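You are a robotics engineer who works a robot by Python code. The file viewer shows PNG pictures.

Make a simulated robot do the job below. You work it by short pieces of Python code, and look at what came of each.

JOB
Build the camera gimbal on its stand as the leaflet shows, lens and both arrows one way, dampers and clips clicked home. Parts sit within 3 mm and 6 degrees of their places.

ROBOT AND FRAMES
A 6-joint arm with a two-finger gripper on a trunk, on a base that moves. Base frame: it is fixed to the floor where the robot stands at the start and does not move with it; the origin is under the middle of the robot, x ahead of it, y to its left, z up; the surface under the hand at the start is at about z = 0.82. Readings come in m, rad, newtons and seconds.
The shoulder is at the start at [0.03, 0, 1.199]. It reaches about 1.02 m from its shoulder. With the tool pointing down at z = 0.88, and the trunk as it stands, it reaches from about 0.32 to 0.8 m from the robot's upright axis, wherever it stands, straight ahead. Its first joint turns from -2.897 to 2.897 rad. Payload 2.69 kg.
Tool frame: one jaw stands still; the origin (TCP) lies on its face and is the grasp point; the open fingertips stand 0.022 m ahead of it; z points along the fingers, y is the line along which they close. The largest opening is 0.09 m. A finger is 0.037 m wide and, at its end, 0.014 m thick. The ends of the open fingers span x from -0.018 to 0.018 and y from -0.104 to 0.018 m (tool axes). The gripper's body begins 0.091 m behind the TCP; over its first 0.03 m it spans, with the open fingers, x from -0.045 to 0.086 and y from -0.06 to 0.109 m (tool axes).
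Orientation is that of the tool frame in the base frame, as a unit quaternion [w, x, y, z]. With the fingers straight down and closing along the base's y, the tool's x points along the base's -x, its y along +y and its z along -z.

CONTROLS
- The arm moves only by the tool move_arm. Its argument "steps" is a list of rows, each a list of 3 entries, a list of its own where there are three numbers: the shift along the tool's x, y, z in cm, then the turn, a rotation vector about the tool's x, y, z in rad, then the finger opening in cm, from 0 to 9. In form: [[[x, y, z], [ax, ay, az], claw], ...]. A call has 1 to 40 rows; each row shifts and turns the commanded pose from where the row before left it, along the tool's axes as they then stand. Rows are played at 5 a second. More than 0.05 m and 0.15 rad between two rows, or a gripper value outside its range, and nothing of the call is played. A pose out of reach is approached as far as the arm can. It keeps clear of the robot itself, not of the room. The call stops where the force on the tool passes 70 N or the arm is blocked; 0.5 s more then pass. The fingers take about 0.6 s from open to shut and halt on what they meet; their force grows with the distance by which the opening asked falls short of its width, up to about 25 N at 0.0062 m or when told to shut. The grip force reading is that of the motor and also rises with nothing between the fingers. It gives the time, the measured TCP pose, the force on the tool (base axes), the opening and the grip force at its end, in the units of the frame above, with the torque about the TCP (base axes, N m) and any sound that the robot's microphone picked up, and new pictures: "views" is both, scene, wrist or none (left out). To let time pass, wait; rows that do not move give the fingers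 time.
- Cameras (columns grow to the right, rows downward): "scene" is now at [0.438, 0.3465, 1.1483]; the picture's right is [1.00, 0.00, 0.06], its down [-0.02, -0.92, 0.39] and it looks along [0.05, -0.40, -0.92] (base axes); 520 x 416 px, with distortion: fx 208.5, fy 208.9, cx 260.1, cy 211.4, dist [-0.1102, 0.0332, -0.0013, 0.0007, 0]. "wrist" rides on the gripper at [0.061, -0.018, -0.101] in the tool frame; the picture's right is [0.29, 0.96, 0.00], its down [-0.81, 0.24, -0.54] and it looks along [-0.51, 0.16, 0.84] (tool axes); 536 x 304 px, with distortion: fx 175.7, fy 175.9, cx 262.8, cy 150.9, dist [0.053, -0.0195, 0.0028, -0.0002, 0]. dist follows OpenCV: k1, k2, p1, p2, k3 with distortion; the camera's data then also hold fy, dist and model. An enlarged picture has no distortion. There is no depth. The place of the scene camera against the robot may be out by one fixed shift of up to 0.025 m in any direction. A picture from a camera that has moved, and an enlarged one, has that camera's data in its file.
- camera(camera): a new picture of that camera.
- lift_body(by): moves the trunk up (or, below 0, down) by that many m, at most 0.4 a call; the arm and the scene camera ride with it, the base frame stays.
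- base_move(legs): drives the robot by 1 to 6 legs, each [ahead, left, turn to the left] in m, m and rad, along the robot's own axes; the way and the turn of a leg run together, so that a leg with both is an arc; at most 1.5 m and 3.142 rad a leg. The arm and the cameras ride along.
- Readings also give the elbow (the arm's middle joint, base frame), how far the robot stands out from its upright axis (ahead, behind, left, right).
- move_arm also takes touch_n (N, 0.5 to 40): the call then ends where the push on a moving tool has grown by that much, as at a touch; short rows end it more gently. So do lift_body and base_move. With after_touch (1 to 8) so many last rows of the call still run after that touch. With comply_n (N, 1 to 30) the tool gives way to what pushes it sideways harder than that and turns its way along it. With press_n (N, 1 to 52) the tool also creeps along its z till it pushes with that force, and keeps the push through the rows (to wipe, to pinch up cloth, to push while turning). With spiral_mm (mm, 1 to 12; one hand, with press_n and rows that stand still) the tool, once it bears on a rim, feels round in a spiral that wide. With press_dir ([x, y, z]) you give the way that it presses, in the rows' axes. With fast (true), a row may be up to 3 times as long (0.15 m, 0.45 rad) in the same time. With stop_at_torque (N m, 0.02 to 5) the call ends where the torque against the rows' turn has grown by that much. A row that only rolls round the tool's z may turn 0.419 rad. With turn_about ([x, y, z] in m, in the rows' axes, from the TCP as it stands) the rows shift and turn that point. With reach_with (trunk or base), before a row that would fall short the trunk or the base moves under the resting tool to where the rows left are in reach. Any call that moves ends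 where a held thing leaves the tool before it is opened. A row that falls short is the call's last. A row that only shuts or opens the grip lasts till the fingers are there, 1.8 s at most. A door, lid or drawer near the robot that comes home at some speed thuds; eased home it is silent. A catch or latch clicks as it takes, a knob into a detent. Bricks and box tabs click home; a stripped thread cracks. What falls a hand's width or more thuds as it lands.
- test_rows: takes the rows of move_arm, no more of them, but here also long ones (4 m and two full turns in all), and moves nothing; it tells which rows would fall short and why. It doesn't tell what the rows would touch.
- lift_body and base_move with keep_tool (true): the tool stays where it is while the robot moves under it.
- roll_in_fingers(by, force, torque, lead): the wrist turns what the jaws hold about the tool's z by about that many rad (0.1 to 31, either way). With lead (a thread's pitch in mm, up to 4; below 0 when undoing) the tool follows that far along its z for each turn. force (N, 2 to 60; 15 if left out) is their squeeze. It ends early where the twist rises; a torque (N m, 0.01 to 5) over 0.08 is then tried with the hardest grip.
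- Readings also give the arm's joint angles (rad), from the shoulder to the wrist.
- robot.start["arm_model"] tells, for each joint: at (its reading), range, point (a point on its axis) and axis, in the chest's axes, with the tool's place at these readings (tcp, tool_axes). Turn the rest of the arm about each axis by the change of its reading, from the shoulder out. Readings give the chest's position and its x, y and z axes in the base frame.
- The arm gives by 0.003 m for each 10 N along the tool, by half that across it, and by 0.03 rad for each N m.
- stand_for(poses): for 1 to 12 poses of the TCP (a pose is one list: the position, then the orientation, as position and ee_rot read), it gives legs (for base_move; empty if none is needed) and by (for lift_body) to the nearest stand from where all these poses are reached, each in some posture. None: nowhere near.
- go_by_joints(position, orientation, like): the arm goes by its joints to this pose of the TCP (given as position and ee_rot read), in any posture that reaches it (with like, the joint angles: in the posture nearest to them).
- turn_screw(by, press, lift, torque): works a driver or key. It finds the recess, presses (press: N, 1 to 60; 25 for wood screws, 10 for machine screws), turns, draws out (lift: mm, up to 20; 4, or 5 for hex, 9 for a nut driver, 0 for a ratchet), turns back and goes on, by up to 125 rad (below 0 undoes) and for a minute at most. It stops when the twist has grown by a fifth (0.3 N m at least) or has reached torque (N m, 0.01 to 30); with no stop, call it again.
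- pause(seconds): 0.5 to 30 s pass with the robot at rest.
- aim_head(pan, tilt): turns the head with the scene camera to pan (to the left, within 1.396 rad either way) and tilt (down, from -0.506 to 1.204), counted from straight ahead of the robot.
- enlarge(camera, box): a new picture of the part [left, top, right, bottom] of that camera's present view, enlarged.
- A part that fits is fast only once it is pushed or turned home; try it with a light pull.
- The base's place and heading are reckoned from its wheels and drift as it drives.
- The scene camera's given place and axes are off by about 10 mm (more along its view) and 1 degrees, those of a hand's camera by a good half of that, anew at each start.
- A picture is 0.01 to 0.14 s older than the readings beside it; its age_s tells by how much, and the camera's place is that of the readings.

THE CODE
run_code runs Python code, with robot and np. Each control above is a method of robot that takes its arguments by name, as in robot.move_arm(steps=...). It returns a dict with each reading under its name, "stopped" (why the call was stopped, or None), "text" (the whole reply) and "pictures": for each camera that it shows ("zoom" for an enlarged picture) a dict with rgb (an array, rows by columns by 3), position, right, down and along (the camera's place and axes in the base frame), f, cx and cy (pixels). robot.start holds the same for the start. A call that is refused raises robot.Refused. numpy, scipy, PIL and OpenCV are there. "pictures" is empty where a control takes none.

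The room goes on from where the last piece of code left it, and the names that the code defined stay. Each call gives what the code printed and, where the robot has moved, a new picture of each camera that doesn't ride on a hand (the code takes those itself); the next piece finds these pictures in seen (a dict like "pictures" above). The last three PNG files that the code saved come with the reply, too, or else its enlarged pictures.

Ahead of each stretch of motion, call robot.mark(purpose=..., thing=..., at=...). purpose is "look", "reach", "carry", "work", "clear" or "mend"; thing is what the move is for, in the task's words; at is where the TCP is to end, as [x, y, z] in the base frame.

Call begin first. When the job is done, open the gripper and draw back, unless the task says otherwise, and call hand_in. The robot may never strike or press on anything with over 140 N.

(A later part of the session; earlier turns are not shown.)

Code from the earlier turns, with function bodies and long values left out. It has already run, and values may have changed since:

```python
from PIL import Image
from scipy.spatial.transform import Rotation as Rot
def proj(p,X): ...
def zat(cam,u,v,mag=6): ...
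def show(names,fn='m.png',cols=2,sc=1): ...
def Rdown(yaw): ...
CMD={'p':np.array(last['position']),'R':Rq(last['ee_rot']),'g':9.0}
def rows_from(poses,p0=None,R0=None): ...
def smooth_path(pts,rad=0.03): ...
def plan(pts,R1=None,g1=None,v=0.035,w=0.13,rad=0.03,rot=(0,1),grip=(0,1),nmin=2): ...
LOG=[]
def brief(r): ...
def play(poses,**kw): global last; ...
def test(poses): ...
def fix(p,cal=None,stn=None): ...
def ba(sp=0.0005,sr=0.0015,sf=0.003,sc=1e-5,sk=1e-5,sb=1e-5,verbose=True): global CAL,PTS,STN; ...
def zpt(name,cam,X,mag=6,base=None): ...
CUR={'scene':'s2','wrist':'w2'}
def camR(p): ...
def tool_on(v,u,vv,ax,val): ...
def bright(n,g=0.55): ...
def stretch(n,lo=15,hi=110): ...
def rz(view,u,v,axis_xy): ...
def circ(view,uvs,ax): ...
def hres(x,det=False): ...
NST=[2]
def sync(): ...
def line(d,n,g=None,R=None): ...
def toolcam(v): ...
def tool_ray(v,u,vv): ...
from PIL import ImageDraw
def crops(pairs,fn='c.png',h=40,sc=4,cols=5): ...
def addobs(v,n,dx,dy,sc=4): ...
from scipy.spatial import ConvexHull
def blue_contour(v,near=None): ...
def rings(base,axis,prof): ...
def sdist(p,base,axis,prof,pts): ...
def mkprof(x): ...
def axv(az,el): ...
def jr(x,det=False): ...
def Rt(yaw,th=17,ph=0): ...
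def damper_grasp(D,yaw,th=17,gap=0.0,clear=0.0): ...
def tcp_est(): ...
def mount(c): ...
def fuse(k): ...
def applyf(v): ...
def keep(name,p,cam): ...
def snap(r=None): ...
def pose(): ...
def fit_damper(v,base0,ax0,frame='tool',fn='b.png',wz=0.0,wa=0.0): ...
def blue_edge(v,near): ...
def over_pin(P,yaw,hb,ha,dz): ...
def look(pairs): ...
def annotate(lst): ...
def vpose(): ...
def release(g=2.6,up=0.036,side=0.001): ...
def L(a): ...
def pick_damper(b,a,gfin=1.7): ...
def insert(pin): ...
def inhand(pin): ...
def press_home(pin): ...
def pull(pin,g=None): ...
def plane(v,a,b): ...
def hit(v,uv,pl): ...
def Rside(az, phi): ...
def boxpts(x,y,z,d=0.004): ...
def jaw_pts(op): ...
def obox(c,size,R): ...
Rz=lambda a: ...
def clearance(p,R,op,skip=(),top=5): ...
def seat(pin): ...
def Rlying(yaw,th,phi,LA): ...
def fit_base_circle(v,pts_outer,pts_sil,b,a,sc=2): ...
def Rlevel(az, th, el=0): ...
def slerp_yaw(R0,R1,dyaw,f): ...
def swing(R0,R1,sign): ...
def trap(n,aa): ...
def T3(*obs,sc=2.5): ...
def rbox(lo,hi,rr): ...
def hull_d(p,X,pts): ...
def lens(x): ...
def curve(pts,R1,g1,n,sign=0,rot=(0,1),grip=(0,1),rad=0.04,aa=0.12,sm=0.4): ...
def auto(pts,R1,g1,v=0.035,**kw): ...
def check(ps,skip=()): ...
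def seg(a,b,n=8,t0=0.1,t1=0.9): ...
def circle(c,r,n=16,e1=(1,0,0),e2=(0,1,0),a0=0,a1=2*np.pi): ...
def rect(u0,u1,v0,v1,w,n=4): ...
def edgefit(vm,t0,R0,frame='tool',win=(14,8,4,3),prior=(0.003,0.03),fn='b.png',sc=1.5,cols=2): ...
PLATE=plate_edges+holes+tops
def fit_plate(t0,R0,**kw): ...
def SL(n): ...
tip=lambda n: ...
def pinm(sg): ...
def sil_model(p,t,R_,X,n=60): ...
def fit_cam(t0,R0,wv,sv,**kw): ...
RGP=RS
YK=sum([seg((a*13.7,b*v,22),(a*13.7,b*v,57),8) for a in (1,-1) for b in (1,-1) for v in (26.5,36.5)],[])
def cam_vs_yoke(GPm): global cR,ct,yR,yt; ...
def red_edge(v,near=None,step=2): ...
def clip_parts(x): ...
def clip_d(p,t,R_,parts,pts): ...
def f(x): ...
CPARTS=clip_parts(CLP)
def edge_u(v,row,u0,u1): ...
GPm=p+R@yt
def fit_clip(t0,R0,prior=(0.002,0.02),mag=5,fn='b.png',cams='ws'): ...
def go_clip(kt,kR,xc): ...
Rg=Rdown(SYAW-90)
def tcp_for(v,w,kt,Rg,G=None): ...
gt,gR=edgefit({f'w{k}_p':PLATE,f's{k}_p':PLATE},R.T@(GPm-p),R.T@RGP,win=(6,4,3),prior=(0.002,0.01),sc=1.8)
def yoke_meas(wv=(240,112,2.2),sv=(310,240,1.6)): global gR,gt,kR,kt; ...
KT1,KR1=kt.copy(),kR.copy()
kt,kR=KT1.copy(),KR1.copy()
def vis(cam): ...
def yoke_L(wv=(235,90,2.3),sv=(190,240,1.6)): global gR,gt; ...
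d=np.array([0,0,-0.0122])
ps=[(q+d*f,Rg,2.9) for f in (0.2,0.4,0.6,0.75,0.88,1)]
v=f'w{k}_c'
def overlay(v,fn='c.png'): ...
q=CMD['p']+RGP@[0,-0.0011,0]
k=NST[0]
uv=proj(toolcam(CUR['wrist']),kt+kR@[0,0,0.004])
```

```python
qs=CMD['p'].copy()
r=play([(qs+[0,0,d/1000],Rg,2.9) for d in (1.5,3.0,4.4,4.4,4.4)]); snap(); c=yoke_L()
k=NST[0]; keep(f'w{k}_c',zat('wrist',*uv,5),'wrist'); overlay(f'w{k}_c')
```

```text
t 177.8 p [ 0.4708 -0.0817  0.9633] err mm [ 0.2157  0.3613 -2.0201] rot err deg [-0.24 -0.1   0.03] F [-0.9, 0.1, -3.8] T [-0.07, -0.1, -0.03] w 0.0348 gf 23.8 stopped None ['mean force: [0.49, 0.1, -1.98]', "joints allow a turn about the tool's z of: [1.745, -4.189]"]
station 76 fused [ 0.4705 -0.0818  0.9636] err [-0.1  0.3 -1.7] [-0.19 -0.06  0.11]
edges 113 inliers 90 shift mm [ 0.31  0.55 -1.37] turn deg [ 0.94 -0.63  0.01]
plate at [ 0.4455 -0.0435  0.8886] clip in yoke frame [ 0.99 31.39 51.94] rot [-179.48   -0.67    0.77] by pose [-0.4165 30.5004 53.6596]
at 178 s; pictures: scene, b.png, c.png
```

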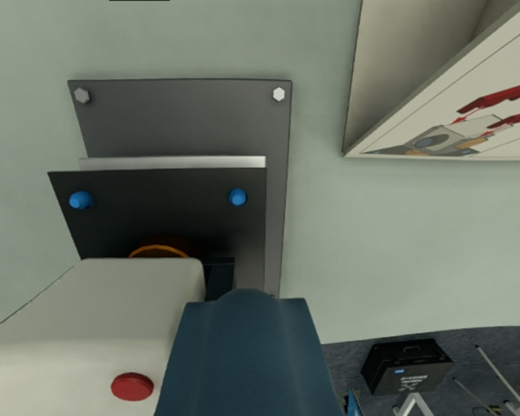

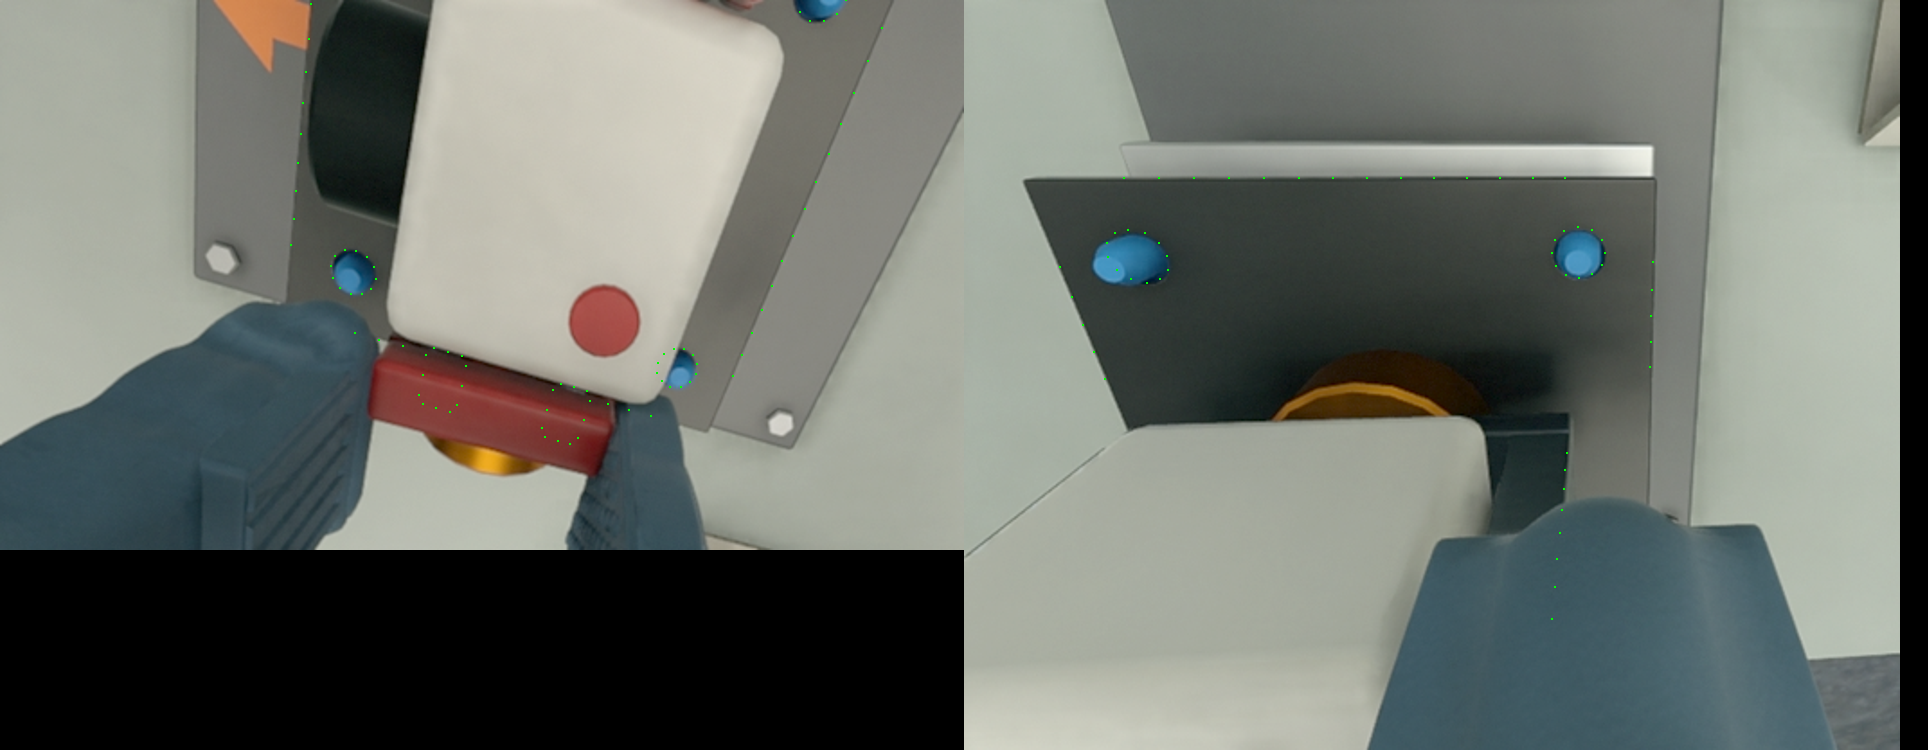

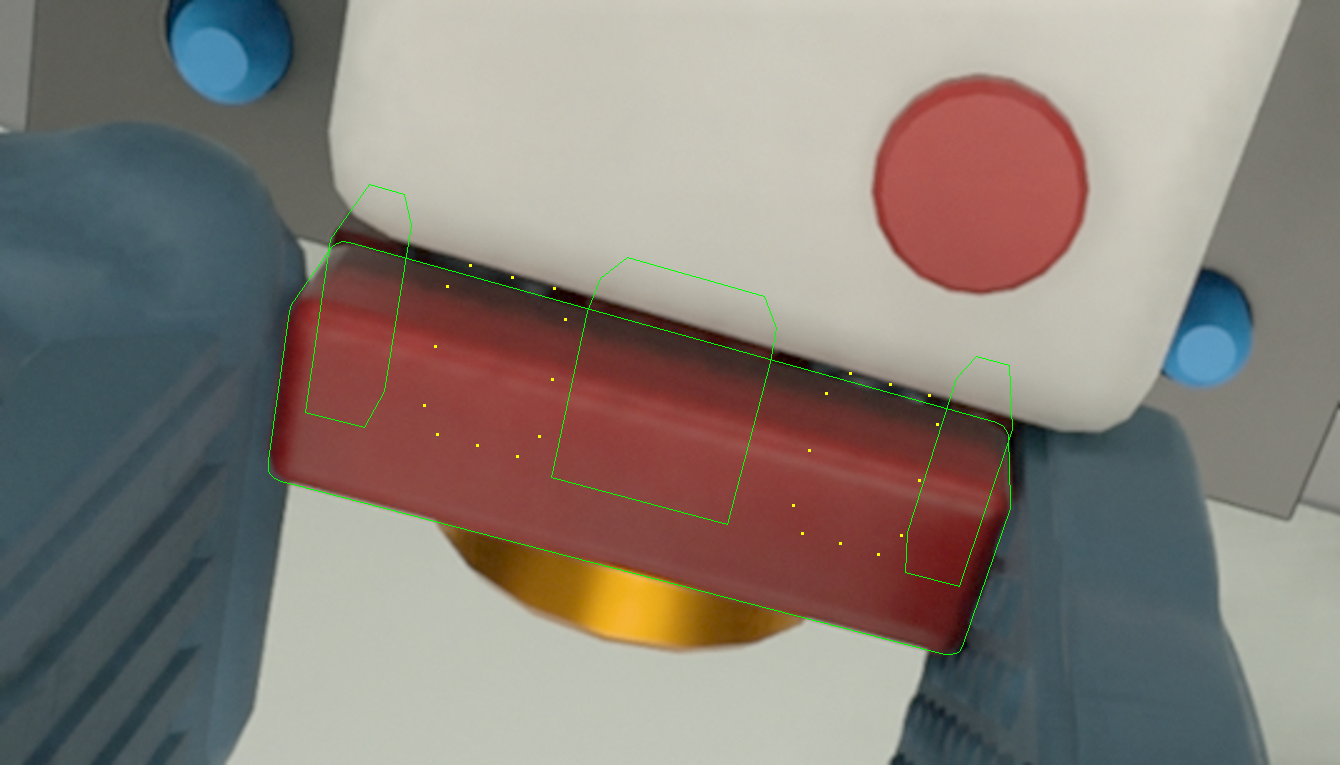

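```python
q=CMD['p']-[0,0,0.0022]; q1=q+Rg@[-0.001,0.0015,0]
end=np.array([0.475,0.11,1.04])
rel=[(q,Rg,2.9),(q,Rg,3.5),(q,Rg,4.2),(q1+[0,0,0.001],Rg,4.2),(q1+Rg@[-0.001,0.0005,0]+[0,0,0.008],Rg,4.2),(q1+Rg@[-0.001,0.0005,0]+[0,0,0.022],Rg,4.2)]
sv=dict(CMD); CMD.update(p=rel[-1][0],g=4.2)
ps=auto([CMD['p']+[0,0,0.04],end],Rg,7.0,v=0.028,grip=(0.1,0.8),rad=0.025); ok=check(ps); print([a[0].round(3) for a in ps])
CMD.update(sv)
if ok:
    robot.mark(purpose='clear',thing='camera gimbal',at=L(end))
    play(rel+ps); snap(); k=NST[0]
    zpt(f'w{k}_g','wrist',GPm+[0,0,0.015],3.5)
    show([bright(f'w{k}_g',0.65)],'b.png',sc=3)
    show([CUR['wrist'],CUR['scene']],'a.png',sc=1.8)
```

```text
10 every row is in reach [(20.8, 'finger', 'cambody'), (45.0, 'finger', 'cambody'), (52.1, 'finger', 'cambody'), (54.4, 'finger', 'cambody'), (57.0, 'finger', 'cambody'), (63.6, 'finger', 'cambody'), (78.5, 'finger', 'cambody'), (97.6, 'finger', 'armR'), (117.4, 'finger', 'armR'), (126.1, 'jaw', 'armR')]
[array([ 0.473, -0.084,  0.996]), array([ 0.473, -0.079,  1.02 ]), array([ 0.473, -0.055,  1.027]), array([ 0.473, -0.029,  1.029]), array([ 0.474, -0.003,  1.031]), array([0.474, 0.022, 1.033]), array([0.474, 0.048, 1.035]), array([0.475, 0.074, 1.037]), array([0.475, 0.099, 1.039]), array([0.475, 0.11 , 1.04 ])]
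t 182.3 p [0.4753 0.1095 1.0394] err mm [ 0.3 -0.5 -0.6] rot err deg [ 0.09 -0.07 -0.05] F [-0.6, -0.7, -0.4] T [0.04, -0.01, 0.03] w 0.0704 gf 0.1 stopped None ["joints allow a turn about the tool's z of: [1.222, -4.538]"]
station 77 fused [0.4748 0.109  1.0387] err [-0.2 -1.  -1.3] [ 0.08 -0.05 -0.05]
at 182 s; pictures: scene, b.png, a.png
```

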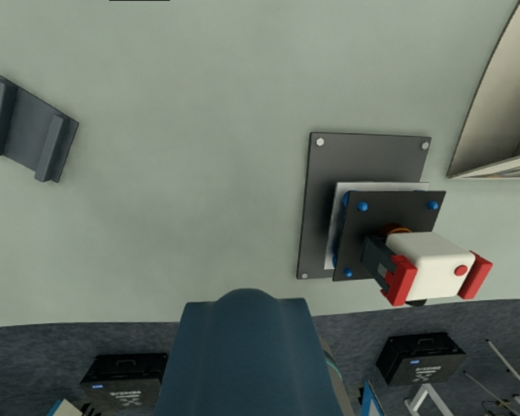

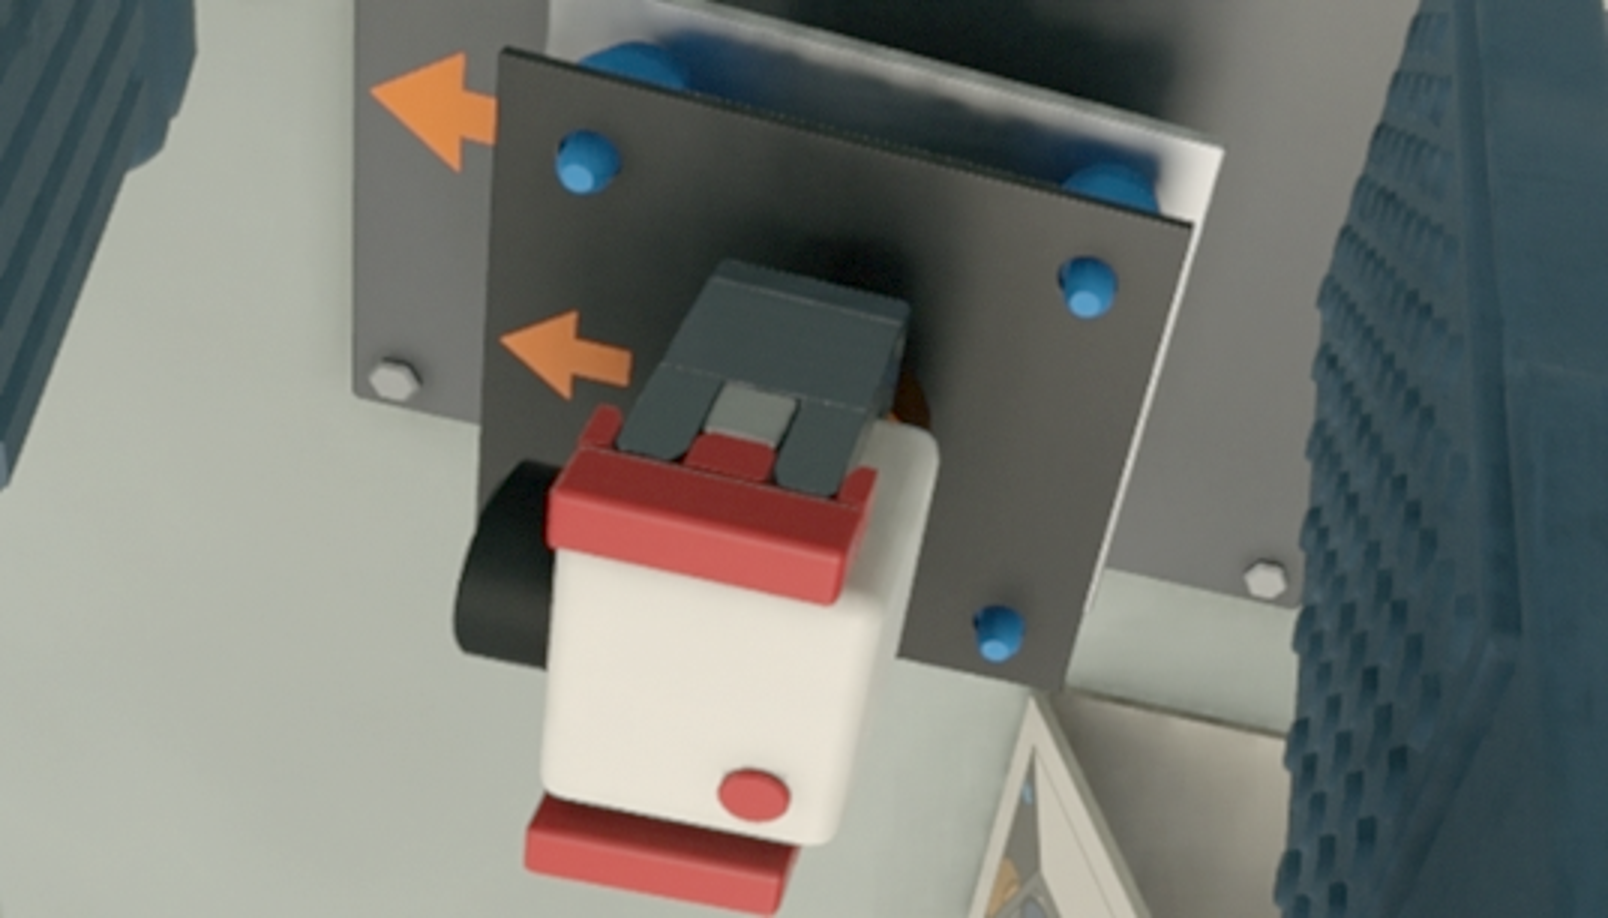

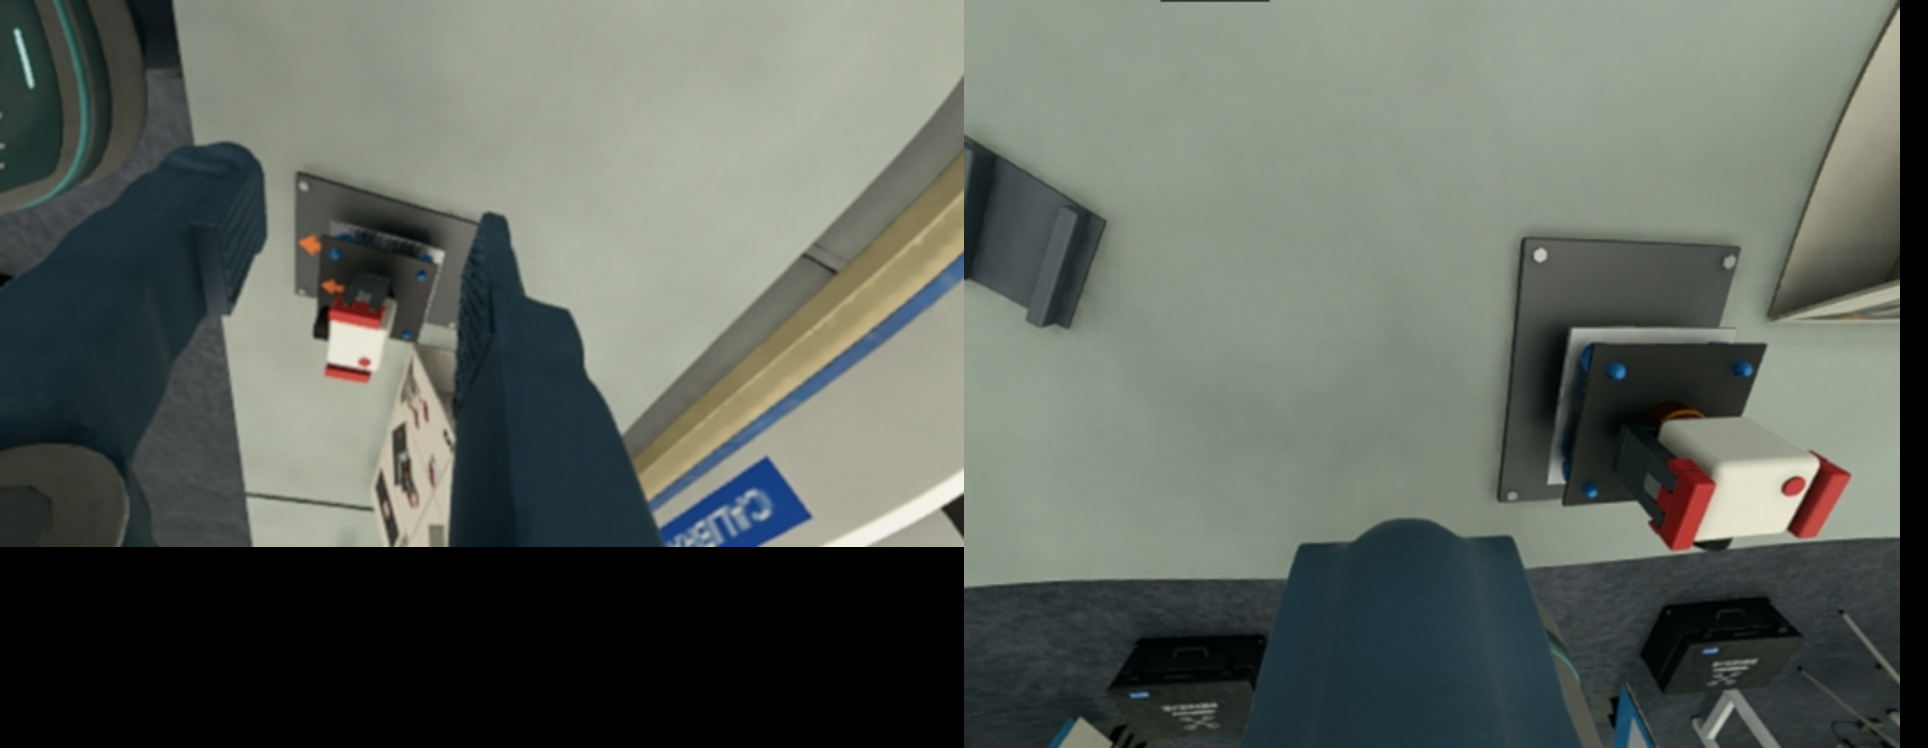

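```python
p,R=pose(); k=NST[0]
zpt(f'w{k}_g','wrist',GPm+[0,0,0.02],3.3); zpt(f's{k}_g','scene',GPm+[0,0,0.03],2.7)
pl=[m for m in PLATE if m[0][2]<0.02]
gt,gR=edgefit({f'w{k}_g':[m for m in pl if m[0][1]<0.0 or m[0][0]<-0.03],f's{k}_g':[m for m in pl if m[0][1]<-0.028 or m[0][0]<-0.02]},R.T@(GPm-p),R.T@RGP,win=(6,4,3),prior=(0.003,0.03),fn=None)
print('plate',(p+R@gt-GPm)*1000,np.degrees(Rot.from_matrix(RGP.T@R@gR).as_rotvec()).round(2))
for v_ in (-0.0315,0.0315):
    t0=gt+gR@[0,v_,0.052]
    vm={v:sil_model(toolcam(v),t0,gR,CPARTS[0]) for v in (f'w{k}_g',f's{k}_g')}
    t,Q=edgefit(vm,t0,gR,win=(5,3,2),prior=(0.003,0.03),fn=None); print('clip',(gR.T@(t-gt)*1000).round(1),np.degrees(Rot.from_matrix(gR.T@Q).as_rotvec()).round(1))
out=[]
for v in (f'w{k}_g',f's{k}_g'):
    im=Image.fromarray(bright(v,0.65)); im=im.resize((int(im.width*1.8),int(im.height*1.8)),Image.BICUBIC); dr=ImageDraw.Draw(im)
    for v_ in (-0.0315,0.0315):
        P=proj(toolcam(v),(CPARTS[0]+[0,v_,0.052])@gR.T+gt)*1.8; P=P[ConvexHull(P).vertices]; dr.line([tuple(q) for q in np.vstack([P,P[:1]])],fill=(0,255,0))
    for q in proj(toolcam(v),np.array([m[0] for m in pl])@gR.T+gt)*1.8: dr.rectangle([q[0]-1,q[1]-1,q[0],q[1]],fill=(255,255,0))
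    out.append(np.array(im))
show(out,'b.png')
print([ (l.split('\n')[0],[x for x in l.split('\n') if x.startswith('heard')]) for l in LOG if 'heard' in l])
```

```text
edges 142 inliers 112 shift mm [-0.25 -0.37 -0.96] turn deg [ 0.49 -0.34 -0.01]
plate [-0.3223 -0.3103  0.9623] [ 0.34 -0.49  0.01]
edges 40 inliers 40 shift mm [-0.03 -0.7   0.23] turn deg [-0.69  0.02 -0.23]
clip [  0.7 -31.5  51.8] [-0.   0.7  0.2]
edges 28 inliers 28 shift mm [-0.47 -0.63  0.75] turn deg [-0.11 -0.19 -0.05]
clip [ 0.6 32.  51.2] [0.2 0.1 0. ]
[('time: 14.6', ['heard: thud']), ('time: 31.7', ['heard: snap']), ('time: 44.5', ['heard: snap']), ('time: 63.1', ['heard: snap']), ('time: 101.7', ['heard: snap']), ('time: 158.7', ['heard: snap']), ('time: 176.7', ['heard: snap'])]
at 182 s; pictures: b.png
```

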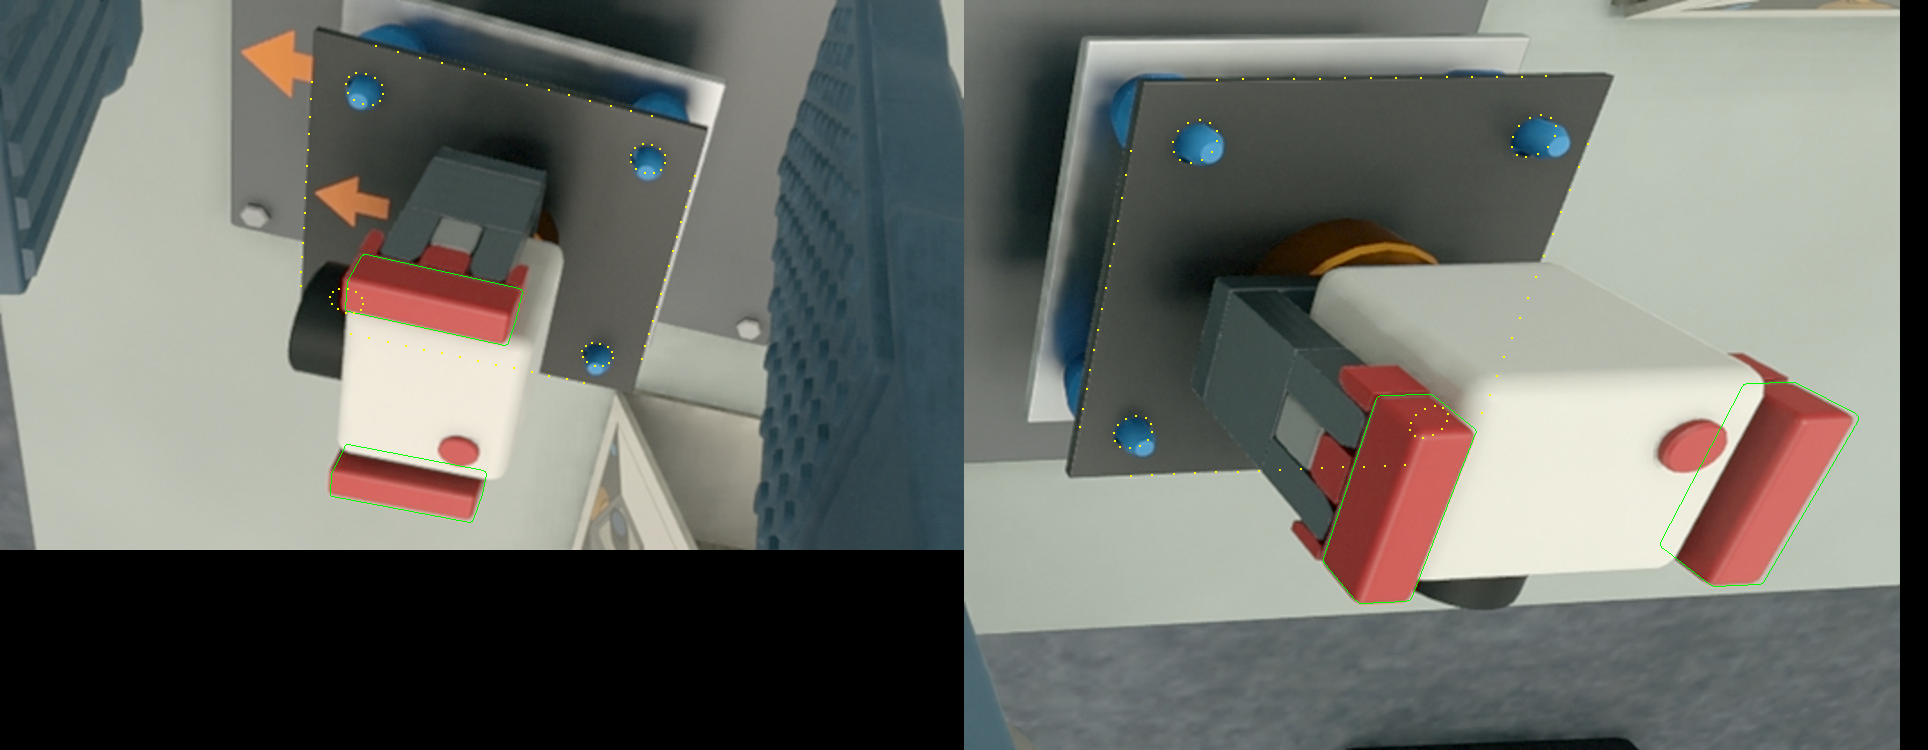

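Request:
hand_in()

```text
Handed in.
```

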